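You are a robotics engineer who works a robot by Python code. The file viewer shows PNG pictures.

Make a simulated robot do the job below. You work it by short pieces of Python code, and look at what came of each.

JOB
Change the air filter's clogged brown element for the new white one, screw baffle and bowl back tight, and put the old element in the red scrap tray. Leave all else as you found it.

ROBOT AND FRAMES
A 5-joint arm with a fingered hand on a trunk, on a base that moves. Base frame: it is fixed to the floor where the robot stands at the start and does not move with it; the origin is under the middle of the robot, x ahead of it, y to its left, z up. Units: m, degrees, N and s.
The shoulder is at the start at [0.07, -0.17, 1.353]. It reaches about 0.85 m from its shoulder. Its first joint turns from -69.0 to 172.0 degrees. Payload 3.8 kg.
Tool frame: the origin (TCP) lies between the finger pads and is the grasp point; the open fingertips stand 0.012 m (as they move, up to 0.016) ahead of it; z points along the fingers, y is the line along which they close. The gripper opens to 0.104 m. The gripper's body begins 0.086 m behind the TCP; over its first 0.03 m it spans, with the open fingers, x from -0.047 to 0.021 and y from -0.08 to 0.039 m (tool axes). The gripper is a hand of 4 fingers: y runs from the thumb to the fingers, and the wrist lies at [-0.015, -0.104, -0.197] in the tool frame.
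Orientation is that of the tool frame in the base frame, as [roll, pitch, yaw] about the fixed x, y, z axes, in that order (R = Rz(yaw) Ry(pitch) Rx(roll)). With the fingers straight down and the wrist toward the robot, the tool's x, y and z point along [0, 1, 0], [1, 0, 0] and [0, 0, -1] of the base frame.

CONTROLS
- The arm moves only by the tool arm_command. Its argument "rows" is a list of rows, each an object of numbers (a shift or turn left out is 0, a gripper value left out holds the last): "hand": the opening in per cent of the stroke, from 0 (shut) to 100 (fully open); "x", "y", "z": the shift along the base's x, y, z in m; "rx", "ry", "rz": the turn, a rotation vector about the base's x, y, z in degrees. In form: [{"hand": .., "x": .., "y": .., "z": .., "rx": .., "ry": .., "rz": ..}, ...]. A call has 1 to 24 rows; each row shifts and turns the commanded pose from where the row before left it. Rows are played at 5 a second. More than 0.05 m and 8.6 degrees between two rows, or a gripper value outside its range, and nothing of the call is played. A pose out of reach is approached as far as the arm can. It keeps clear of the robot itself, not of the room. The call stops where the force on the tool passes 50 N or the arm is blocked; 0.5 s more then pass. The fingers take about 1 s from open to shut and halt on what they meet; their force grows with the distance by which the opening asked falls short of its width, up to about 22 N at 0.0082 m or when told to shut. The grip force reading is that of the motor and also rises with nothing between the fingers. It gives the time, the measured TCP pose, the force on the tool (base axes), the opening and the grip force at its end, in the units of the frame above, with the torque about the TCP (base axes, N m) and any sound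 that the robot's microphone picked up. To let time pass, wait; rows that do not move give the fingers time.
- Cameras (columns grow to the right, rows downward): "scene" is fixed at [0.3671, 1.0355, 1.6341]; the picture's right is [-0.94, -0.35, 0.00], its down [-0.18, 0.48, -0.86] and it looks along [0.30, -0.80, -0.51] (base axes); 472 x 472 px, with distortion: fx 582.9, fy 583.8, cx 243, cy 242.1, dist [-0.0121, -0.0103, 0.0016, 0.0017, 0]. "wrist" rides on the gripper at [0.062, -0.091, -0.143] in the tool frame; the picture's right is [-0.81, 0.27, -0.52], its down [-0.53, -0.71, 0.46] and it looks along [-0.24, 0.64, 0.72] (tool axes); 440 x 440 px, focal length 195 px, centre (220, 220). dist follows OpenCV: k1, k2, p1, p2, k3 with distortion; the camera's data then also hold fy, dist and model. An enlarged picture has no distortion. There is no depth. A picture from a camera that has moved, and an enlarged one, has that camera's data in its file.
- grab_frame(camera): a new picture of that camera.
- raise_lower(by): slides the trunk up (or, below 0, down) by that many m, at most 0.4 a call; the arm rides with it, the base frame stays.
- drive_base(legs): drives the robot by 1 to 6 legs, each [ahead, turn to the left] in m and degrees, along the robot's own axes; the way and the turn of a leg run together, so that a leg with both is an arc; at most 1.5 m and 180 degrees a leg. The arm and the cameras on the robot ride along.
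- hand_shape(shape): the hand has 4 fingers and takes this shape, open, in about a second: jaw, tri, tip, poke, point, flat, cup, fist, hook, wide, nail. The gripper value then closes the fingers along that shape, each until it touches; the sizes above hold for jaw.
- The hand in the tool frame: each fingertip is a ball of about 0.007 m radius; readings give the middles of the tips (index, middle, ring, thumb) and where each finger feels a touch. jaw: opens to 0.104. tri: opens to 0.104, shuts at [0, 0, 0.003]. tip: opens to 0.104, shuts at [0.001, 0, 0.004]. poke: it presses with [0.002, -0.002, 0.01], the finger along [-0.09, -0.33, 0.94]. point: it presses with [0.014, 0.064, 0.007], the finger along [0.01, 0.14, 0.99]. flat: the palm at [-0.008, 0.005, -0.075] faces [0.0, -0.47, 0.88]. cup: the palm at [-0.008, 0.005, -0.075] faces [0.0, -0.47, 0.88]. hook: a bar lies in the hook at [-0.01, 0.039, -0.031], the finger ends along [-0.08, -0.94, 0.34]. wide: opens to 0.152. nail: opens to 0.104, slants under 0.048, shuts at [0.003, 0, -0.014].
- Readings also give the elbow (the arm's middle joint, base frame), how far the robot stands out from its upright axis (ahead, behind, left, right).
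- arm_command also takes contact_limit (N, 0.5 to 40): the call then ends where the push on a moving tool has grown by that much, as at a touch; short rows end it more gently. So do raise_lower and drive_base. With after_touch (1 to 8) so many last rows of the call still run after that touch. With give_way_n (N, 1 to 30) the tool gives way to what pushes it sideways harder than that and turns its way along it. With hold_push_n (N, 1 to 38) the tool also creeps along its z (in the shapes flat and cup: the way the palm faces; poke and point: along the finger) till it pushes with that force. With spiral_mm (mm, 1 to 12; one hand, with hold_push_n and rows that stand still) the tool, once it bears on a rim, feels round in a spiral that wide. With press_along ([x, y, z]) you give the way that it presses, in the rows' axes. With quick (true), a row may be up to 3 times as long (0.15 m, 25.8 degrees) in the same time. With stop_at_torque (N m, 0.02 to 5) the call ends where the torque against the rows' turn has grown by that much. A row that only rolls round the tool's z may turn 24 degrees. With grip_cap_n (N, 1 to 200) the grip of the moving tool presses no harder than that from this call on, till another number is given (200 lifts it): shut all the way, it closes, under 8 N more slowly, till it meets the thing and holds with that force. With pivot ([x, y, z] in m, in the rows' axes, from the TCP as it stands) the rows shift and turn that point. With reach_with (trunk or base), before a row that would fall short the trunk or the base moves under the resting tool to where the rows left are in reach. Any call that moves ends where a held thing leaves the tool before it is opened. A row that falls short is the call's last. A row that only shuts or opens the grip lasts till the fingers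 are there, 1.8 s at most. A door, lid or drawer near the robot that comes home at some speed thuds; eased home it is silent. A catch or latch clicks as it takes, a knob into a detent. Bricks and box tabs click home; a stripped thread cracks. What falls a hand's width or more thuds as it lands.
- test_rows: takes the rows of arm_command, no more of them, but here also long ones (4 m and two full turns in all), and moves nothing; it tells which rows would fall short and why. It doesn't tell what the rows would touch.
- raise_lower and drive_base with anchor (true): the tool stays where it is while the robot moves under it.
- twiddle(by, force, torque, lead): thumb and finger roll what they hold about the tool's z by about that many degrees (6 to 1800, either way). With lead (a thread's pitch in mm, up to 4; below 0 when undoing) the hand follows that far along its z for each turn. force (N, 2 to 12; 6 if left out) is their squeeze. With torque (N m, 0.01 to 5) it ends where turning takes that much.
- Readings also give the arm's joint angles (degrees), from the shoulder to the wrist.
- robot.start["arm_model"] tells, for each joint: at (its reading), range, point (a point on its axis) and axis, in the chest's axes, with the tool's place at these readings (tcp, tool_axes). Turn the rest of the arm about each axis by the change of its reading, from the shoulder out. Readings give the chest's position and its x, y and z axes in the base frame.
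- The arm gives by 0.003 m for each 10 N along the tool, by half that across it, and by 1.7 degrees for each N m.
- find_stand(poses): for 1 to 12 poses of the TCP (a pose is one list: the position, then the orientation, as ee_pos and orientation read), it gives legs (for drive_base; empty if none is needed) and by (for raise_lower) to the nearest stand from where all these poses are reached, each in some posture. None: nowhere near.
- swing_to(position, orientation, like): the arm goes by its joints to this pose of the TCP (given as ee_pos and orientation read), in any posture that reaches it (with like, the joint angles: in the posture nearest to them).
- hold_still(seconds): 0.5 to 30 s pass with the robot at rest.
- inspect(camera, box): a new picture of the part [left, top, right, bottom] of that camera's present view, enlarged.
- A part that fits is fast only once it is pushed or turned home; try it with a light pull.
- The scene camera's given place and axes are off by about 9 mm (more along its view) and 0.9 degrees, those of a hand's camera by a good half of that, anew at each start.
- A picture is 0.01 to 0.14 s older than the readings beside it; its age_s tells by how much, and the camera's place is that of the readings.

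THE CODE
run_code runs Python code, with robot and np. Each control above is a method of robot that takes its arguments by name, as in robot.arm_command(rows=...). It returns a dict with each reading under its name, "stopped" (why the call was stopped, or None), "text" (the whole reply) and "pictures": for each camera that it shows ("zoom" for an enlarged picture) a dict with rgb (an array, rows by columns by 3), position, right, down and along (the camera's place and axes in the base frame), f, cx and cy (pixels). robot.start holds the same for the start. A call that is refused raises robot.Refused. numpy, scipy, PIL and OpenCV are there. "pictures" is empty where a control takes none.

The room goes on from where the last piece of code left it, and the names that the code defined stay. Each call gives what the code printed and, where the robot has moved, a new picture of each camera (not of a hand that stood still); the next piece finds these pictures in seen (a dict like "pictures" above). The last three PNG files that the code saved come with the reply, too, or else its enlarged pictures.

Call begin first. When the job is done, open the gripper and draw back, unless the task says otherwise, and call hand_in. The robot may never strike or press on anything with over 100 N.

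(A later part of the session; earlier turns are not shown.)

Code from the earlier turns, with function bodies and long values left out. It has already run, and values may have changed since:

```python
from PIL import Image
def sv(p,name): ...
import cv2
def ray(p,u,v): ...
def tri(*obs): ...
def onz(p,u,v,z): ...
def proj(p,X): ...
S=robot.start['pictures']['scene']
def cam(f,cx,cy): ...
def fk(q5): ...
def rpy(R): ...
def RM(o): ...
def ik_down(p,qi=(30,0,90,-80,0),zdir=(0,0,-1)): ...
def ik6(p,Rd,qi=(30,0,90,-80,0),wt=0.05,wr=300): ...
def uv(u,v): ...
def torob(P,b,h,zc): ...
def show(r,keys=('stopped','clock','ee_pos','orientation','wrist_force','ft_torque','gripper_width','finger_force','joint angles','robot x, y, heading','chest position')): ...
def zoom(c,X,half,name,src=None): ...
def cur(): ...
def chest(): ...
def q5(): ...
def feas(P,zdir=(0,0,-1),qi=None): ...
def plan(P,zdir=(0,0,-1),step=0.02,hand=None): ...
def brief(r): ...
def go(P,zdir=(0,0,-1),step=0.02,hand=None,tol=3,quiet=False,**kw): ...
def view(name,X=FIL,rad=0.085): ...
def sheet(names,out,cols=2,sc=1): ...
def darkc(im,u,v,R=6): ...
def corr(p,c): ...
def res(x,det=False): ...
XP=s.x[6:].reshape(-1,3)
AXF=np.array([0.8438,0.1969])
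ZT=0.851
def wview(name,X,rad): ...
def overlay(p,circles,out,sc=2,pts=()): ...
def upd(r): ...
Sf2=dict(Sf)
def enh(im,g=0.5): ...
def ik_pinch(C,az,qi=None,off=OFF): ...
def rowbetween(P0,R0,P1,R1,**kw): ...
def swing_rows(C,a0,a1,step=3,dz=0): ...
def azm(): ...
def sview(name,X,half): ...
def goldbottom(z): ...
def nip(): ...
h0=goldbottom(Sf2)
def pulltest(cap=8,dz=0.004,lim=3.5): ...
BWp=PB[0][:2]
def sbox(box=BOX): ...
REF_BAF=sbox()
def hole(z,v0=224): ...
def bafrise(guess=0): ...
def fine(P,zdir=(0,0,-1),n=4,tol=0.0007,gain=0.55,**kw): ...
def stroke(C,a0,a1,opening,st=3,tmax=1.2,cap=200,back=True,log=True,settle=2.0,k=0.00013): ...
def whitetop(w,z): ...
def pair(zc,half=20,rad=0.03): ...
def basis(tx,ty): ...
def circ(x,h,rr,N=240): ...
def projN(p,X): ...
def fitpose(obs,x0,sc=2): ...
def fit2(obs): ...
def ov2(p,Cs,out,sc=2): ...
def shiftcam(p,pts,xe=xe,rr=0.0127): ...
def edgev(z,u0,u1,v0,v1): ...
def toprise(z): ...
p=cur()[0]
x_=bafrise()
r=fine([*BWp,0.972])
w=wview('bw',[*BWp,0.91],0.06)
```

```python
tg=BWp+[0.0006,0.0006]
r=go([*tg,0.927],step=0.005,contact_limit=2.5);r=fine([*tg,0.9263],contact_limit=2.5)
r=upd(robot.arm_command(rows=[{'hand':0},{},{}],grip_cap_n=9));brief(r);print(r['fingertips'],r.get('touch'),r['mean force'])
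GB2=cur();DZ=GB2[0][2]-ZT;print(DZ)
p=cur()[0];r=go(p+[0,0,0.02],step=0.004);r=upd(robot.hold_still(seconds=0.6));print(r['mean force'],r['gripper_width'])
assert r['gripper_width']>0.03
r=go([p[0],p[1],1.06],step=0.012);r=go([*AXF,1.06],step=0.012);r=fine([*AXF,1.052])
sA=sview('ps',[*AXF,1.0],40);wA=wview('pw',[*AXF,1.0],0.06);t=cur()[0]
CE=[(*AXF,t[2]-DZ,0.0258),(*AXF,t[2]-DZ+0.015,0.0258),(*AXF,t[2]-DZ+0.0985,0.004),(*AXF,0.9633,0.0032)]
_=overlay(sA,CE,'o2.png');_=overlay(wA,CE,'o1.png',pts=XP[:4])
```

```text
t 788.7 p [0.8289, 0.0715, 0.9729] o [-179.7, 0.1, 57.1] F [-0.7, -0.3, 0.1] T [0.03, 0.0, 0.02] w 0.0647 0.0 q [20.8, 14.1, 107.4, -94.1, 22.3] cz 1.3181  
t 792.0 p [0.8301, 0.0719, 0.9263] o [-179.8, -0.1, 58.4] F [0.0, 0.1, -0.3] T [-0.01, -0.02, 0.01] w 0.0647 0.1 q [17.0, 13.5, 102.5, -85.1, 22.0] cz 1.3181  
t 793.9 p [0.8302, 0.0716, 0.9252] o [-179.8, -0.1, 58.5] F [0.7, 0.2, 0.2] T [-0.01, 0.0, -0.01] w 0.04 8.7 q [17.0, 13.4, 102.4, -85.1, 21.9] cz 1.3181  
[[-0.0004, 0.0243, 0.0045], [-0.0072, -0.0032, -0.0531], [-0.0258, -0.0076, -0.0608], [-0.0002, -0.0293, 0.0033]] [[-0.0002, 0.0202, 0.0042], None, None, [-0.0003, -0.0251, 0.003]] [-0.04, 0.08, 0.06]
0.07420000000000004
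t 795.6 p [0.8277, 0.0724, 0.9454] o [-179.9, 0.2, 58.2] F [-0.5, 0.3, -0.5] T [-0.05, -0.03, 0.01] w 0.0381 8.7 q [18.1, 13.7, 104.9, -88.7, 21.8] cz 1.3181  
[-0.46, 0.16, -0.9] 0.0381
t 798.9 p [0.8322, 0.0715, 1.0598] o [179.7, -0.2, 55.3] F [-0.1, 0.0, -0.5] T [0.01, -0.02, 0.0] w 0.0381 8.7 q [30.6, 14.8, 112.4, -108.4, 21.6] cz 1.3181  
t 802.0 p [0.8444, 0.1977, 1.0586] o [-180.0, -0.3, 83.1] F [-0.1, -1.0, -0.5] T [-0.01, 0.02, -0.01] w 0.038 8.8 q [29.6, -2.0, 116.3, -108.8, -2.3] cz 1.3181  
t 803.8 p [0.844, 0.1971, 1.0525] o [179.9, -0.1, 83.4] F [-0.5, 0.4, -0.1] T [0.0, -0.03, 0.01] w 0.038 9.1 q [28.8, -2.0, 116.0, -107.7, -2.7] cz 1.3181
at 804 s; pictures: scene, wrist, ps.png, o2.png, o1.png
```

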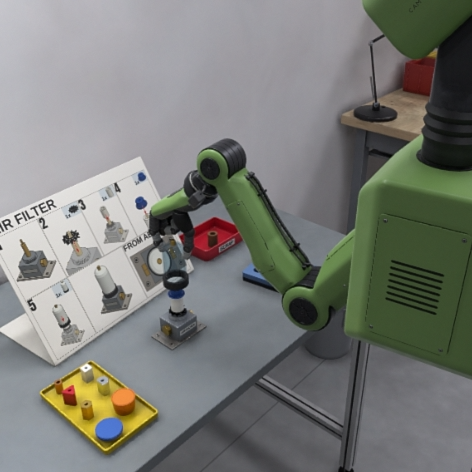

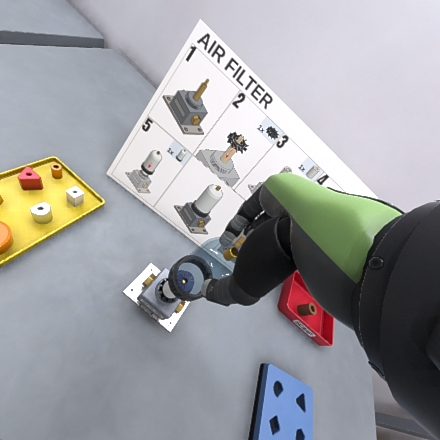

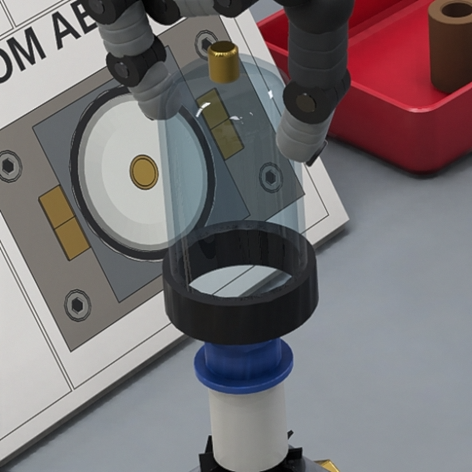

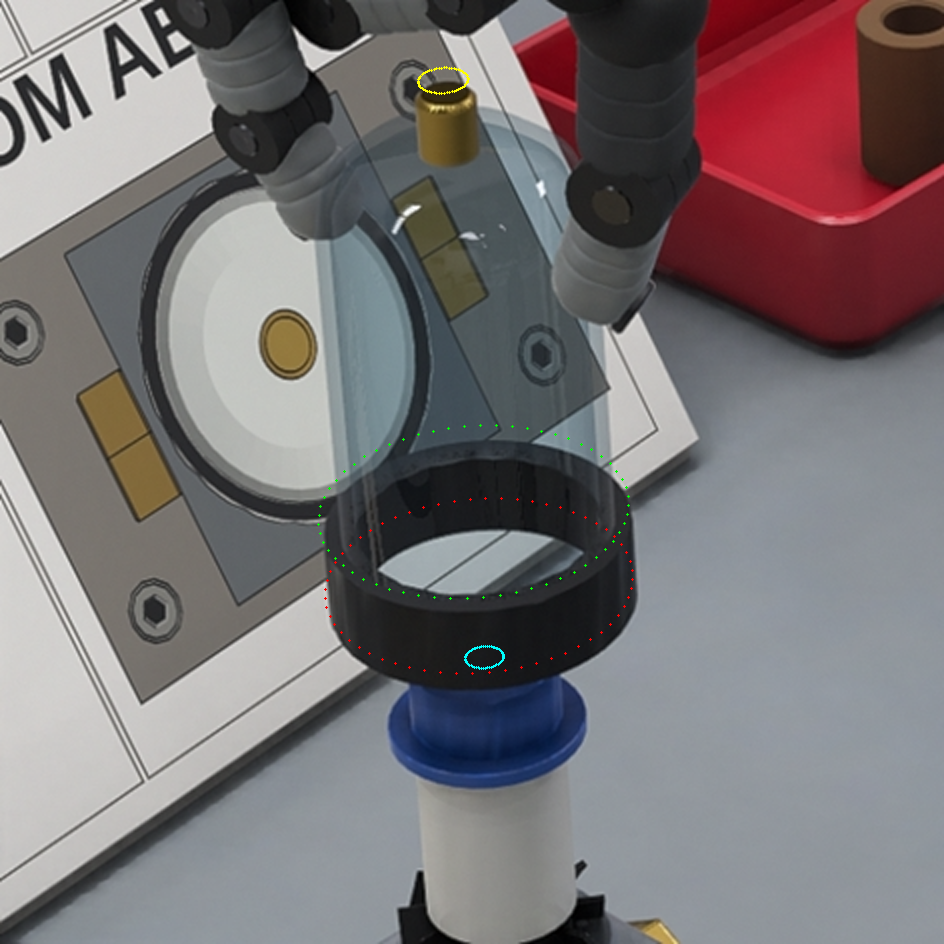

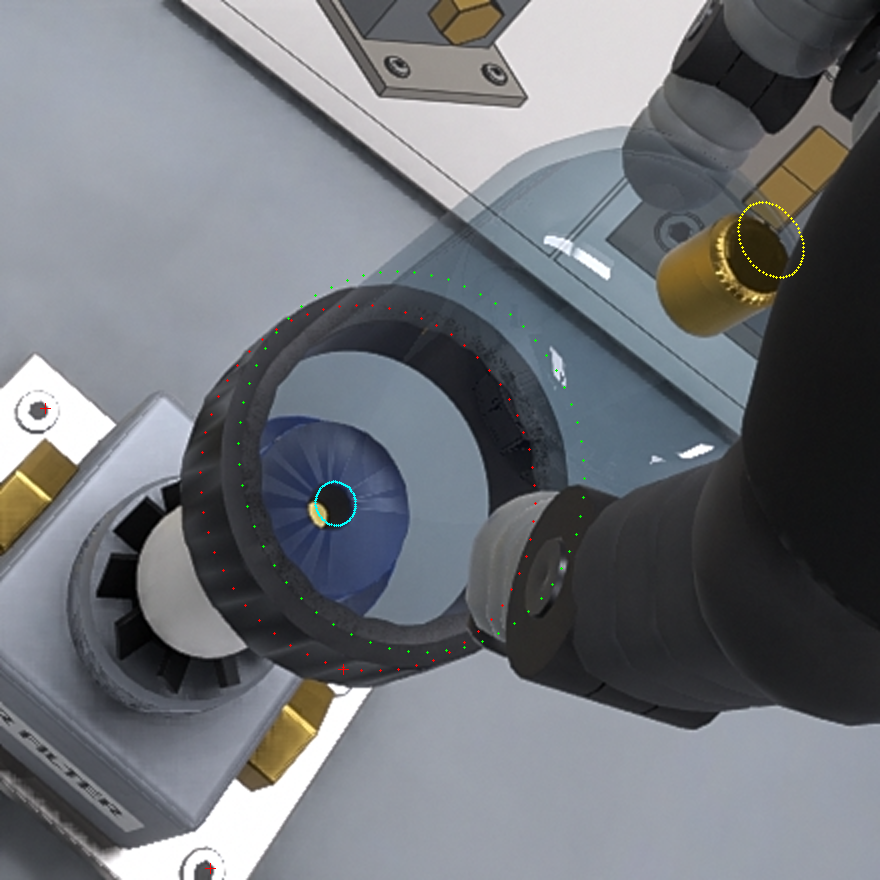

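```python
DZ=0.0765
tg=AXF+[0.001,-0.0003]
r=go([*tg,1.03],step=0.004,contact_limit=2.5)
if not r['stopped']: r=go([*tg,0.992],step=0.005,contact_limit=2.5)
r=upd(robot.hold_still(seconds=0.6));brief(r)
sA=sview('ps',[*AXF,0.94],40);wA=wview('pw',[*AXF,0.93],0.055);t=cur()[0]
CE=[(*AXF,t[2]-DZ,0.0258),(*AXF,t[2]-DZ+0.015,0.0258),(*AXF,t[2]-DZ+0.0985,0.004),(*AXF,0.9633,0.0032),(*AXF,0.895,0.0205)]
_=overlay(sA,CE,'o2.png');_=overlay(wA,CE,'o1.png',pts=XP[:4])
```

```text
t 805.7 p [0.8445, 0.1953, 1.0322] o [180.0, 0.2, 83.5] F [0.7, 0.6, 0.6] T [-0.02, 0.01, 0.01] w 0.038 9.4 q [26.2, -1.8, 115.1, -104.3, -3.0] cz 1.3181  
t 807.9 p [0.8436, 0.195, 0.9919] o [-179.9, 0.3, 83.4] F [0.1, -0.6, -0.8] T [0.0, -0.01, -0.01] w 0.038 8.7 q [21.6, -1.7, 112.1, -96.8, -3.1] cz 1.3181  
t 808.5 p [0.8441, 0.1961, 0.9899] o [-179.9, 0.3, 83.5] F [0.1, 0.1, -0.5] T [0.02, 0.01, 0.03] w 0.038 9.0 q [21.5, -1.7, 112.2, -96.8, -3.2] cz 1.3181
at 809 s; pictures: scene, wrist, ps.png, o2.png, o1.png
```

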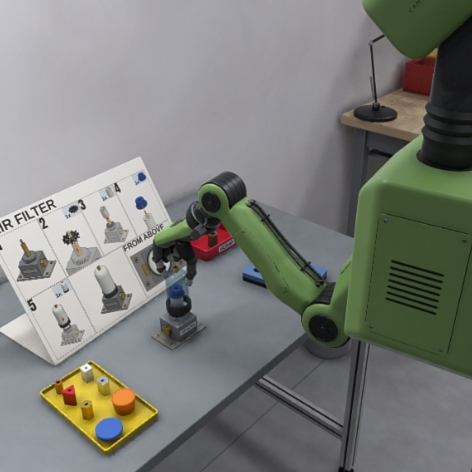

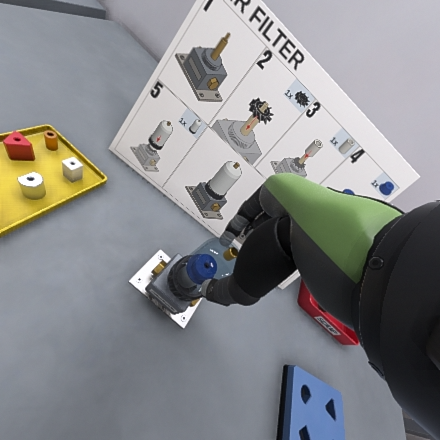

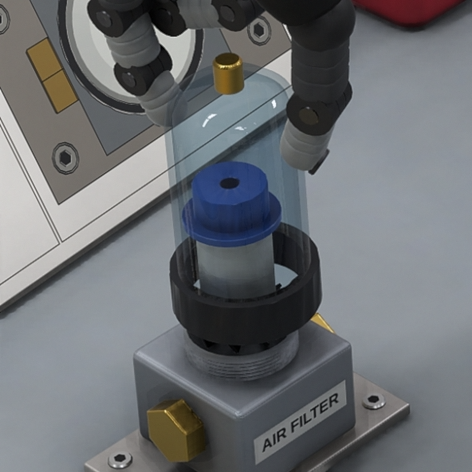

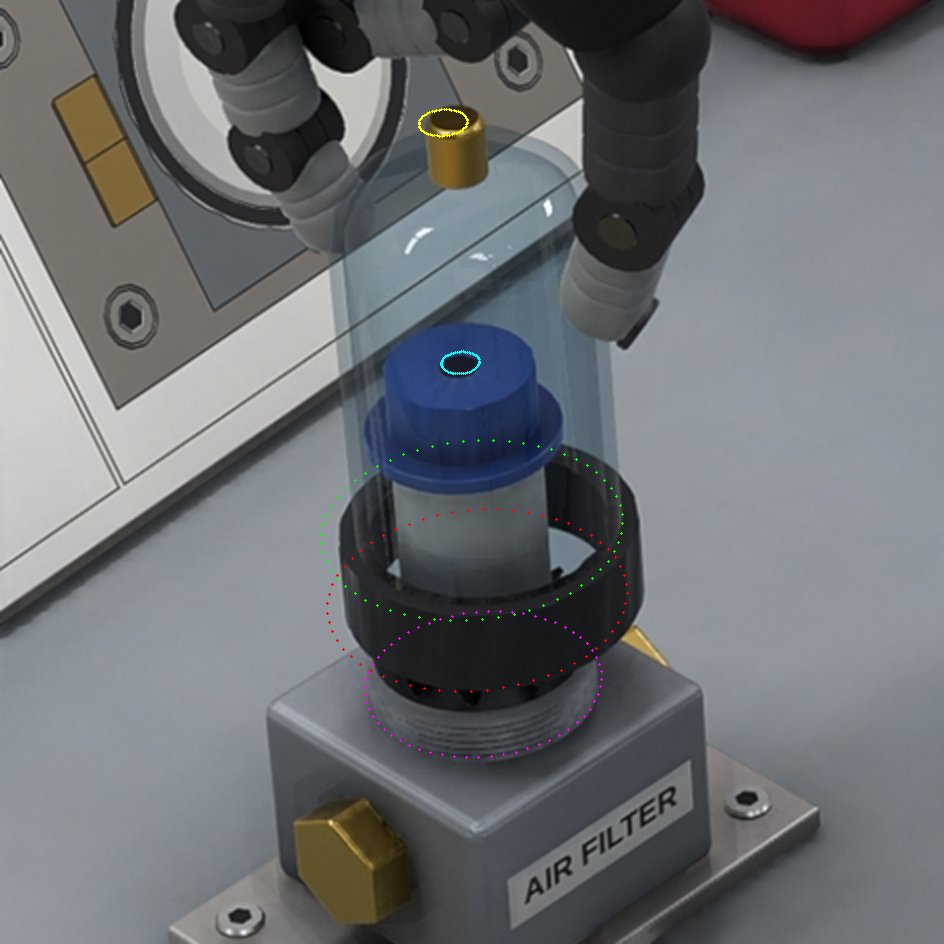

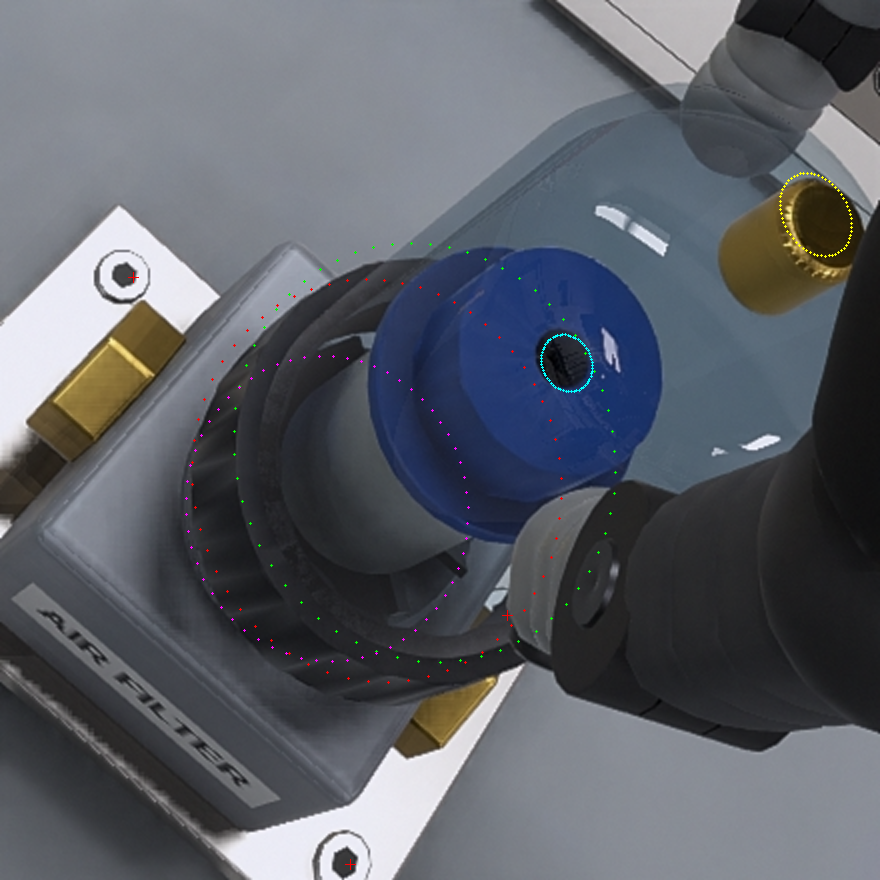

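```python
C=np.array([*AXF,t[2]-DZ+0.007])
X,e=tri((sA,*(proj(sA,C)+[17/2,0])),(wA,*(proj(wA,C)+[(4+7)/2,(20+1)/2])));print(X-C,e)
d=-(X-C)[:2]
r=fine([t[0]+d[0],t[1]+d[1],0.988],contact_limit=2.5)
sA=sview('ps',[*AXF,0.94],40);t=cur()[0]
CE=[(*AXF,t[2]-DZ,0.0258),(*AXF,t[2]-DZ+0.015,0.0258),(*AXF,t[2]-DZ+0.0985,0.004)]
_=overlay(sA,CE,'o2.png')
r=upd(robot.arm_command(rows=[{'z':-0.001}]*16,contact_limit=2.5));brief(r)
r=upd(robot.hold_still(seconds=0.6));brief(r);print(r['mean force'])
h,z=nip();print(h-h0);sv(z,'b1.png');sv(wview('pw',[*AXF,0.92],0.055),'w.png')
```

```text
[-0.0016 -0.0028 -0.0015] [0.0002 0.0002]
t 813.0 p [0.847, 0.1979, 0.9898] o [179.8, 0.0, 83.9] F [0.1, 0.0, -0.3] T [0.04, -0.01, -0.01] w 0.038 8.6 q [21.6, -2.2, 111.6, -96.2, -3.4] cz 1.3181  
t 816.6 p [0.8455, 0.1974, 0.975] o [179.9, 0.0, 83.8] F [1.1, -3.1, -1.4] T [0.01, -0.03, -0.03] w 0.0371 9.0 q [20.1, -2.1, 110.7, -93.8, -3.5] cz 1.3192 STOP stopped in row 15: the force on the tool changed by as much as was asked; the commanded pose now lies on the row's line, as far along as the tool got
t 817.2 p [0.8455, 0.1975, 0.975] o [179.9, 0.0, 83.8] F [0.7, -3.4, 0.1] T [-0.02, -0.02, -0.01] w 0.0371 8.6 q [20.1, -2.1, 110.7, -93.8, -3.5] cz 1.3193  
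[0.66, -3.14, -1.16]
4.351040863025067
at 817 s; pictures: scene, wrist, o2.png, b1.png, w.png
```

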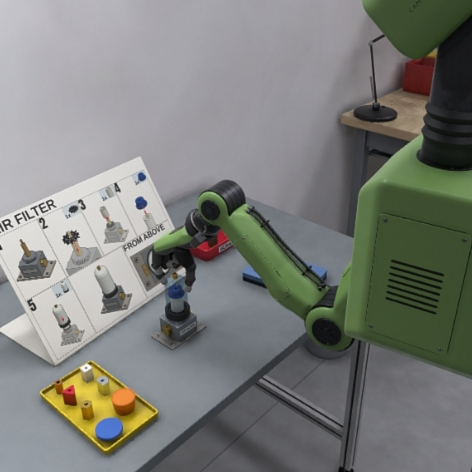

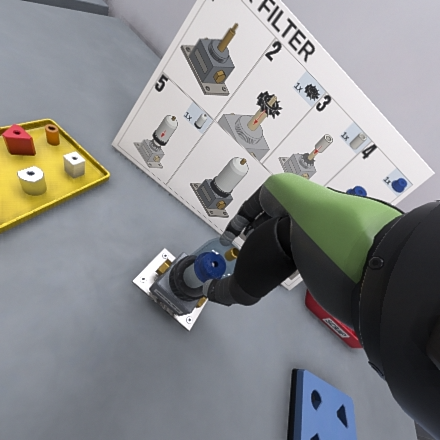

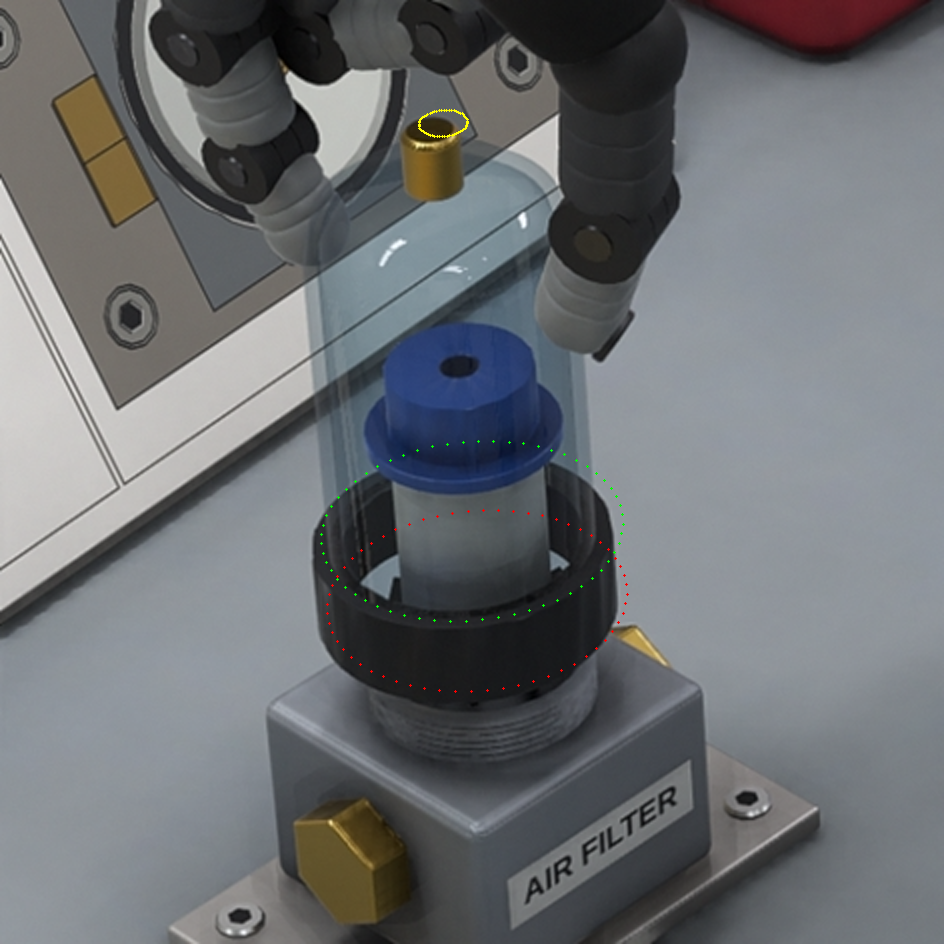

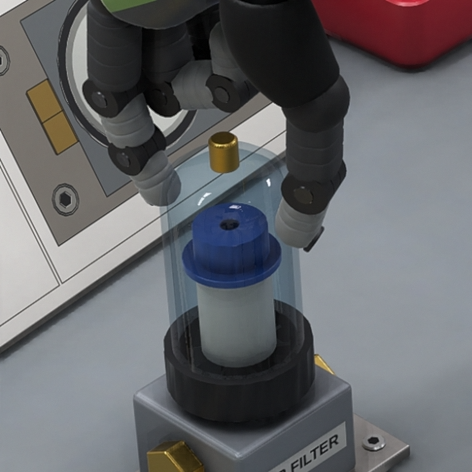

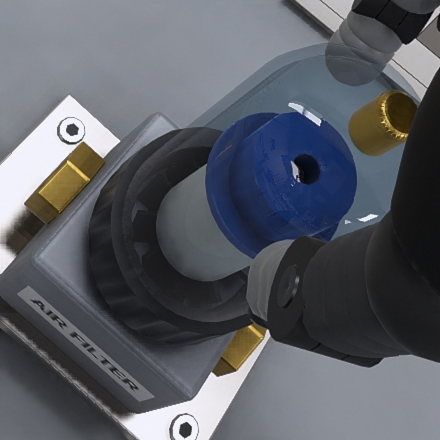

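```python
r=upd(robot.arm_command(rows=[{'hand':52},{}],grip_cap_n=200));rise=nip()[0]-h0;print(rise)
for i in range(2):
    fine([*AXF,0.9700+rise/1000])
    r=upd(robot.twiddle(by=220,force=5));h,z=nip();print(r['fingers rolled'],r['strokes'],r['stopped'],h-h0,r.get('touch'))
    d=rise-(h-h0);rise=h-h0
    r2=upd(robot.arm_command(rows=[{'hand':52},{}],contact_limit=5))
    if r['stopped']: break
sv(z,'b1.png')
```

```text
4.380706408643239
t 823.0 p [0.8453, 0.1956, 0.9752] o [179.8, 0.1, 83.4] F [-0.4, -0.1, -0.2] T [0.01, 0.01, 0.0] w 0.0545 0.0 q [19.9, -1.8, 110.9, -93.8, -3.1] cz 1.3182  
218.0 7 None 3.1056037438411823 None
t 844.3 p [0.8437, 0.196, 0.9725] o [180.0, 0.0, 83.1] F [0.5, 0.1, 0.5] T [0.01, 0.01, -0.02] w 0.0532 0.0 q [19.6, -1.9, 110.8, -93.5, -2.9] cz 1.3182  
219.0 8 None 1.8122575616803613 None
at 864 s; pictures: scene, wrist, b1.png
```

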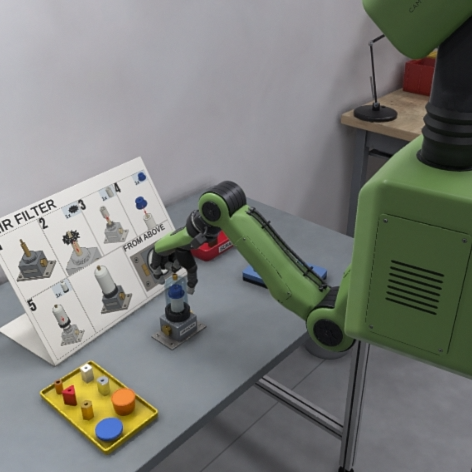

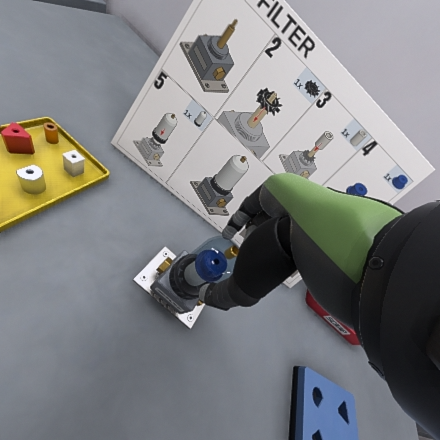

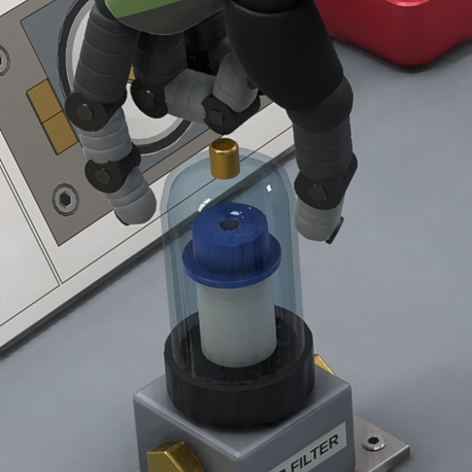

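```python
for i in range(3):
    fine([*AXF,0.9698+max(rise-0.3,0)/1000],contact_limit=4)
    r=upd(robot.twiddle(by=220,force=6));h,z=nip();print(r['fingers rolled'],r['strokes'],r['stopped'],h-h0,r.get('touch'))
    rise=h-h0
    r2=upd(robot.arm_command(rows=[{'hand':52},{}],contact_limit=5))
    if r['stopped']: break
fine([*AXF,0.9698],contact_limit=4)
r=upd(robot.twiddle(by=60,force=12));h,z=nip();print(r['fingers rolled'],r['strokes'],r['stopped'],h-h0,r.get('touch'))
r2=upd(robot.arm_command(rows=[{'hand':54},{}],contact_limit=5));brief(r2)
sv(z,'b1.png')
```

```text
t 865.5 p [0.8434, 0.1973, 0.9716] o [180.0, 0.0, 83.2] F [0.1, -0.5, 0.5] T [0.03, -0.02, 0.01] w 0.0531 0.0 q [19.6, -1.9, 110.7, -93.4, -3.0] cz 1.3182  
218.0 7 None 0.529634104107 None
t 887.3 p [0.8435, 0.1963, 0.9708] o [179.9, 0.0, 83.3] F [-0.4, 0.1, -0.1] T [-0.01, -0.01, 0.02] w 0.0533 0.0 q [19.3, -1.8, 110.8, -93.1, -2.9] cz 1.3182  
166.0 5 it turns too hard, or the strokes slip, at about 0.49 N m -0.18095224799105206 None
t 905.3 p [0.843, 0.1968, 0.9693] o [-179.5, -0.1, 83.4] F [-0.4, -0.1, 0.4] T [-0.02, 0.0, 0.0] w 0.0533 0.1 q [19.6, -1.9, 110.3, -93.4, -3.0] cz 1.3182  
32.0 2 it turns too hard, or the strokes slip, at about 0.69 N m -0.1676625814686208 None
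t 913.2 p [0.8429, 0.1969, 0.9692] o [-179.5, -0.1, 83.4] F [1.0, 0.3, -0.1] T [0.03, 0.01, 0.0] w 0.055 0.0 q [19.6, -1.9, 110.3, -93.4, -3.0] cz 1.3182
at 913 s; pictures: scene, wrist, b1.png
```

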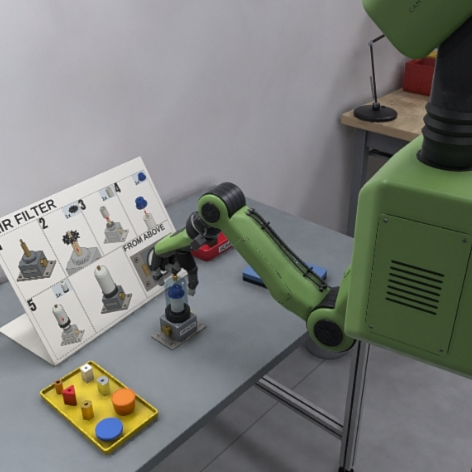

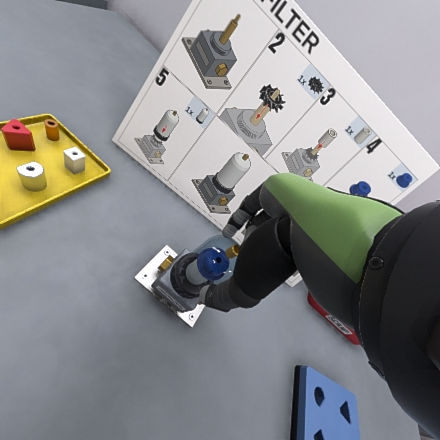

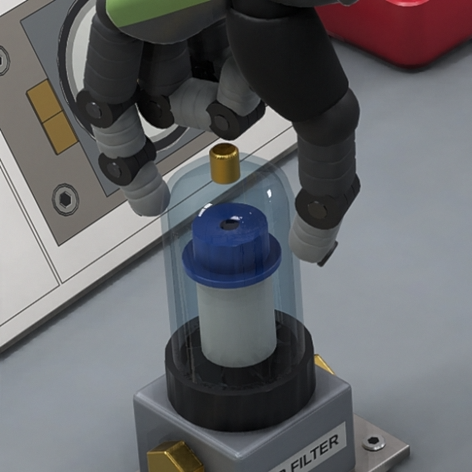

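```python
r=upd(robot.arm_command(rows=[{'hand':70},{}],contact_limit=5))
p=cur()[0];r=go([p[0],p[1],1.05],step=0.008,contact_limit=4)
r=go([0.76,0.10,1.05],step=0.015,hand=100)
z=sbox([140,260,220,350]);print(goldbottom(z)-h0)
Image.fromarray(np.hstack([Sf2['rgb'],z['rgb']])).save('cmp.png')
r=upd(robot.hold_still(seconds=1));sv(wview('w',[*AXF,0.92],0.07),'w.png')
```

```text
t 917.9 p [0.8442, 0.1979, 1.0485] o [-180.0, -0.2, 83.4] F [-0.1, -0.2, -0.5] T [0.0, 0.01, 0.03] w 0.0712 0.0 q [28.3, -2.0, 115.8, -107.2, -2.6] cz 1.3182  
Traceback (most recent call last):
  File "code83", line 4, in <module>
    r=go([0.76,0.10,1.05],step=0.015,hand=100)
  File "code12", line 34, in go
    if em>tol: raise Exception(f'unreachable {em} {q}')
               ^^^^^^^^^^^^^^^^^^^^^^^^^^^^^^^^^^^^^^^^
Exception: unreachable 3.660313290574469 [  19.9959   15.4136  129.2657 -115.       24.1997]
at 918 s; pictures: scene, wrist
```

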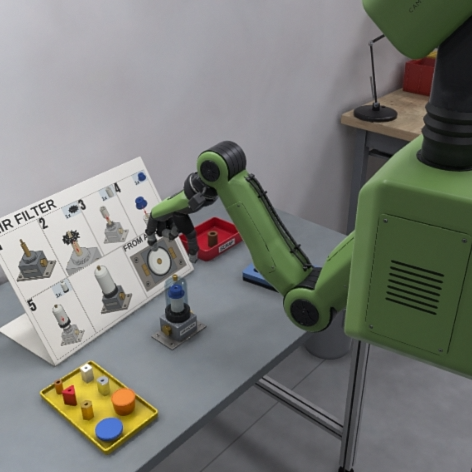

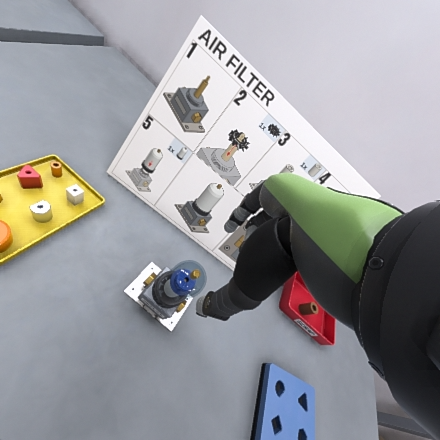

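```python
r=upd(robot.raise_lower(by=0.06));brief(r)
r=go([0.77,0.12,1.08],step=0.015,hand=100)
r=upd(robot.drive_base(legs=[[-0.15,0]],contact_limit=10));brief(r)
z=sbox([140,260,220,350]);print(goldbottom(z)-h0)
Image.fromarray(np.hstack([Sf2['rgb'],z['rgb']])).save('cmp.png')
g=robot.grab_frame(camera='scene')['pictures']['scene']
Image.fromarray(np.hstack([S['rgb'],g['rgb']])).save('all.png')
z=sview('tray',[0.92,-0.15,0.88],45)
```

```text
t 919.2 p [0.8439, 0.1969, 1.1074] o [-179.9, -0.2, 83.4] F [0.0, -0.7, -0.1] T [0.03, 0.0, -0.02] w 0.0712 0.1 q [28.2, -2.0, 115.7, -107.0, -2.6] cz 1.3787  
t 921.2 p [0.7697, 0.1194, 1.0809] o [179.8, 0.1, 61.4] F [-0.1, 0.7, 0.7] T [0.03, 0.01, -0.01] w 0.0918 0.2 q [16.8, 11.9, 127.2, -108.7, 19.0] cz 1.3787  
t 925.0 p [0.6208, 0.1439, 1.081] o [179.7, 0.2, 61.4] F [0.1, -0.1, -0.1] T [-0.01, -0.04, 0.02] w 0.0918 0.1 q [16.7, 11.9, 127.2, -108.6, 19.0] cz 1.3777  
-0.017722152062496777
at 927 s; pictures: scene, wrist, cmp.png, all.png, tray.png
```

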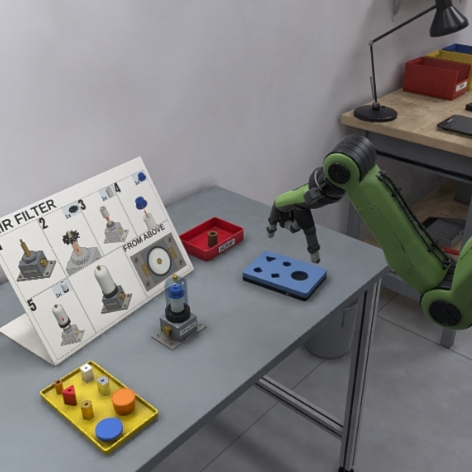

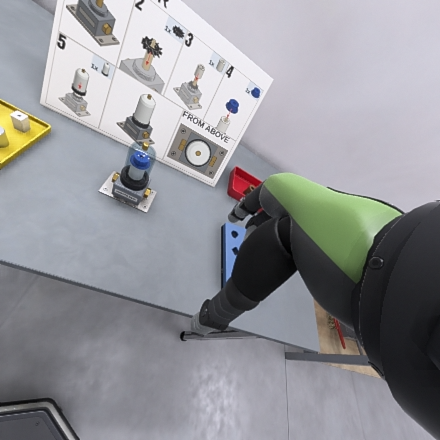

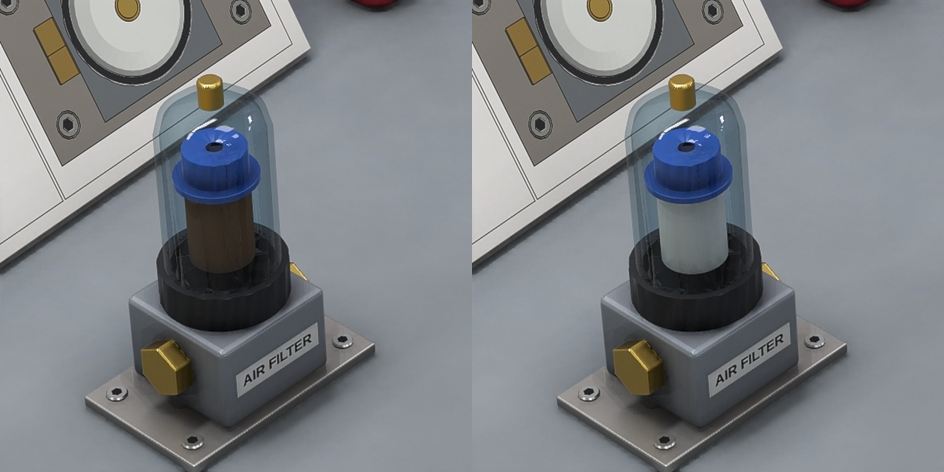

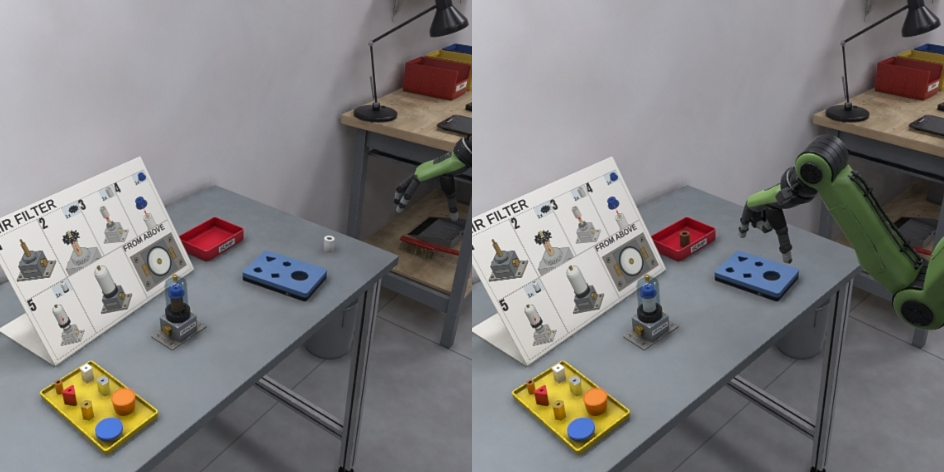

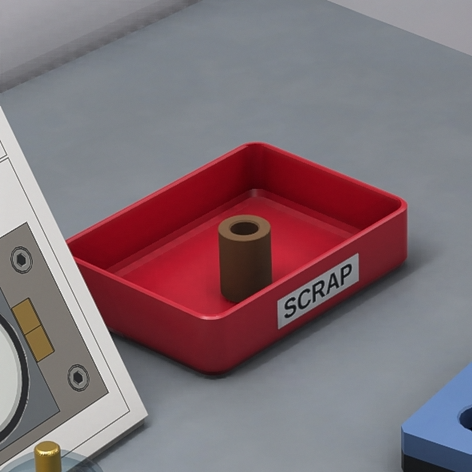

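Request:
hand_in()

```text
Handed in.
```

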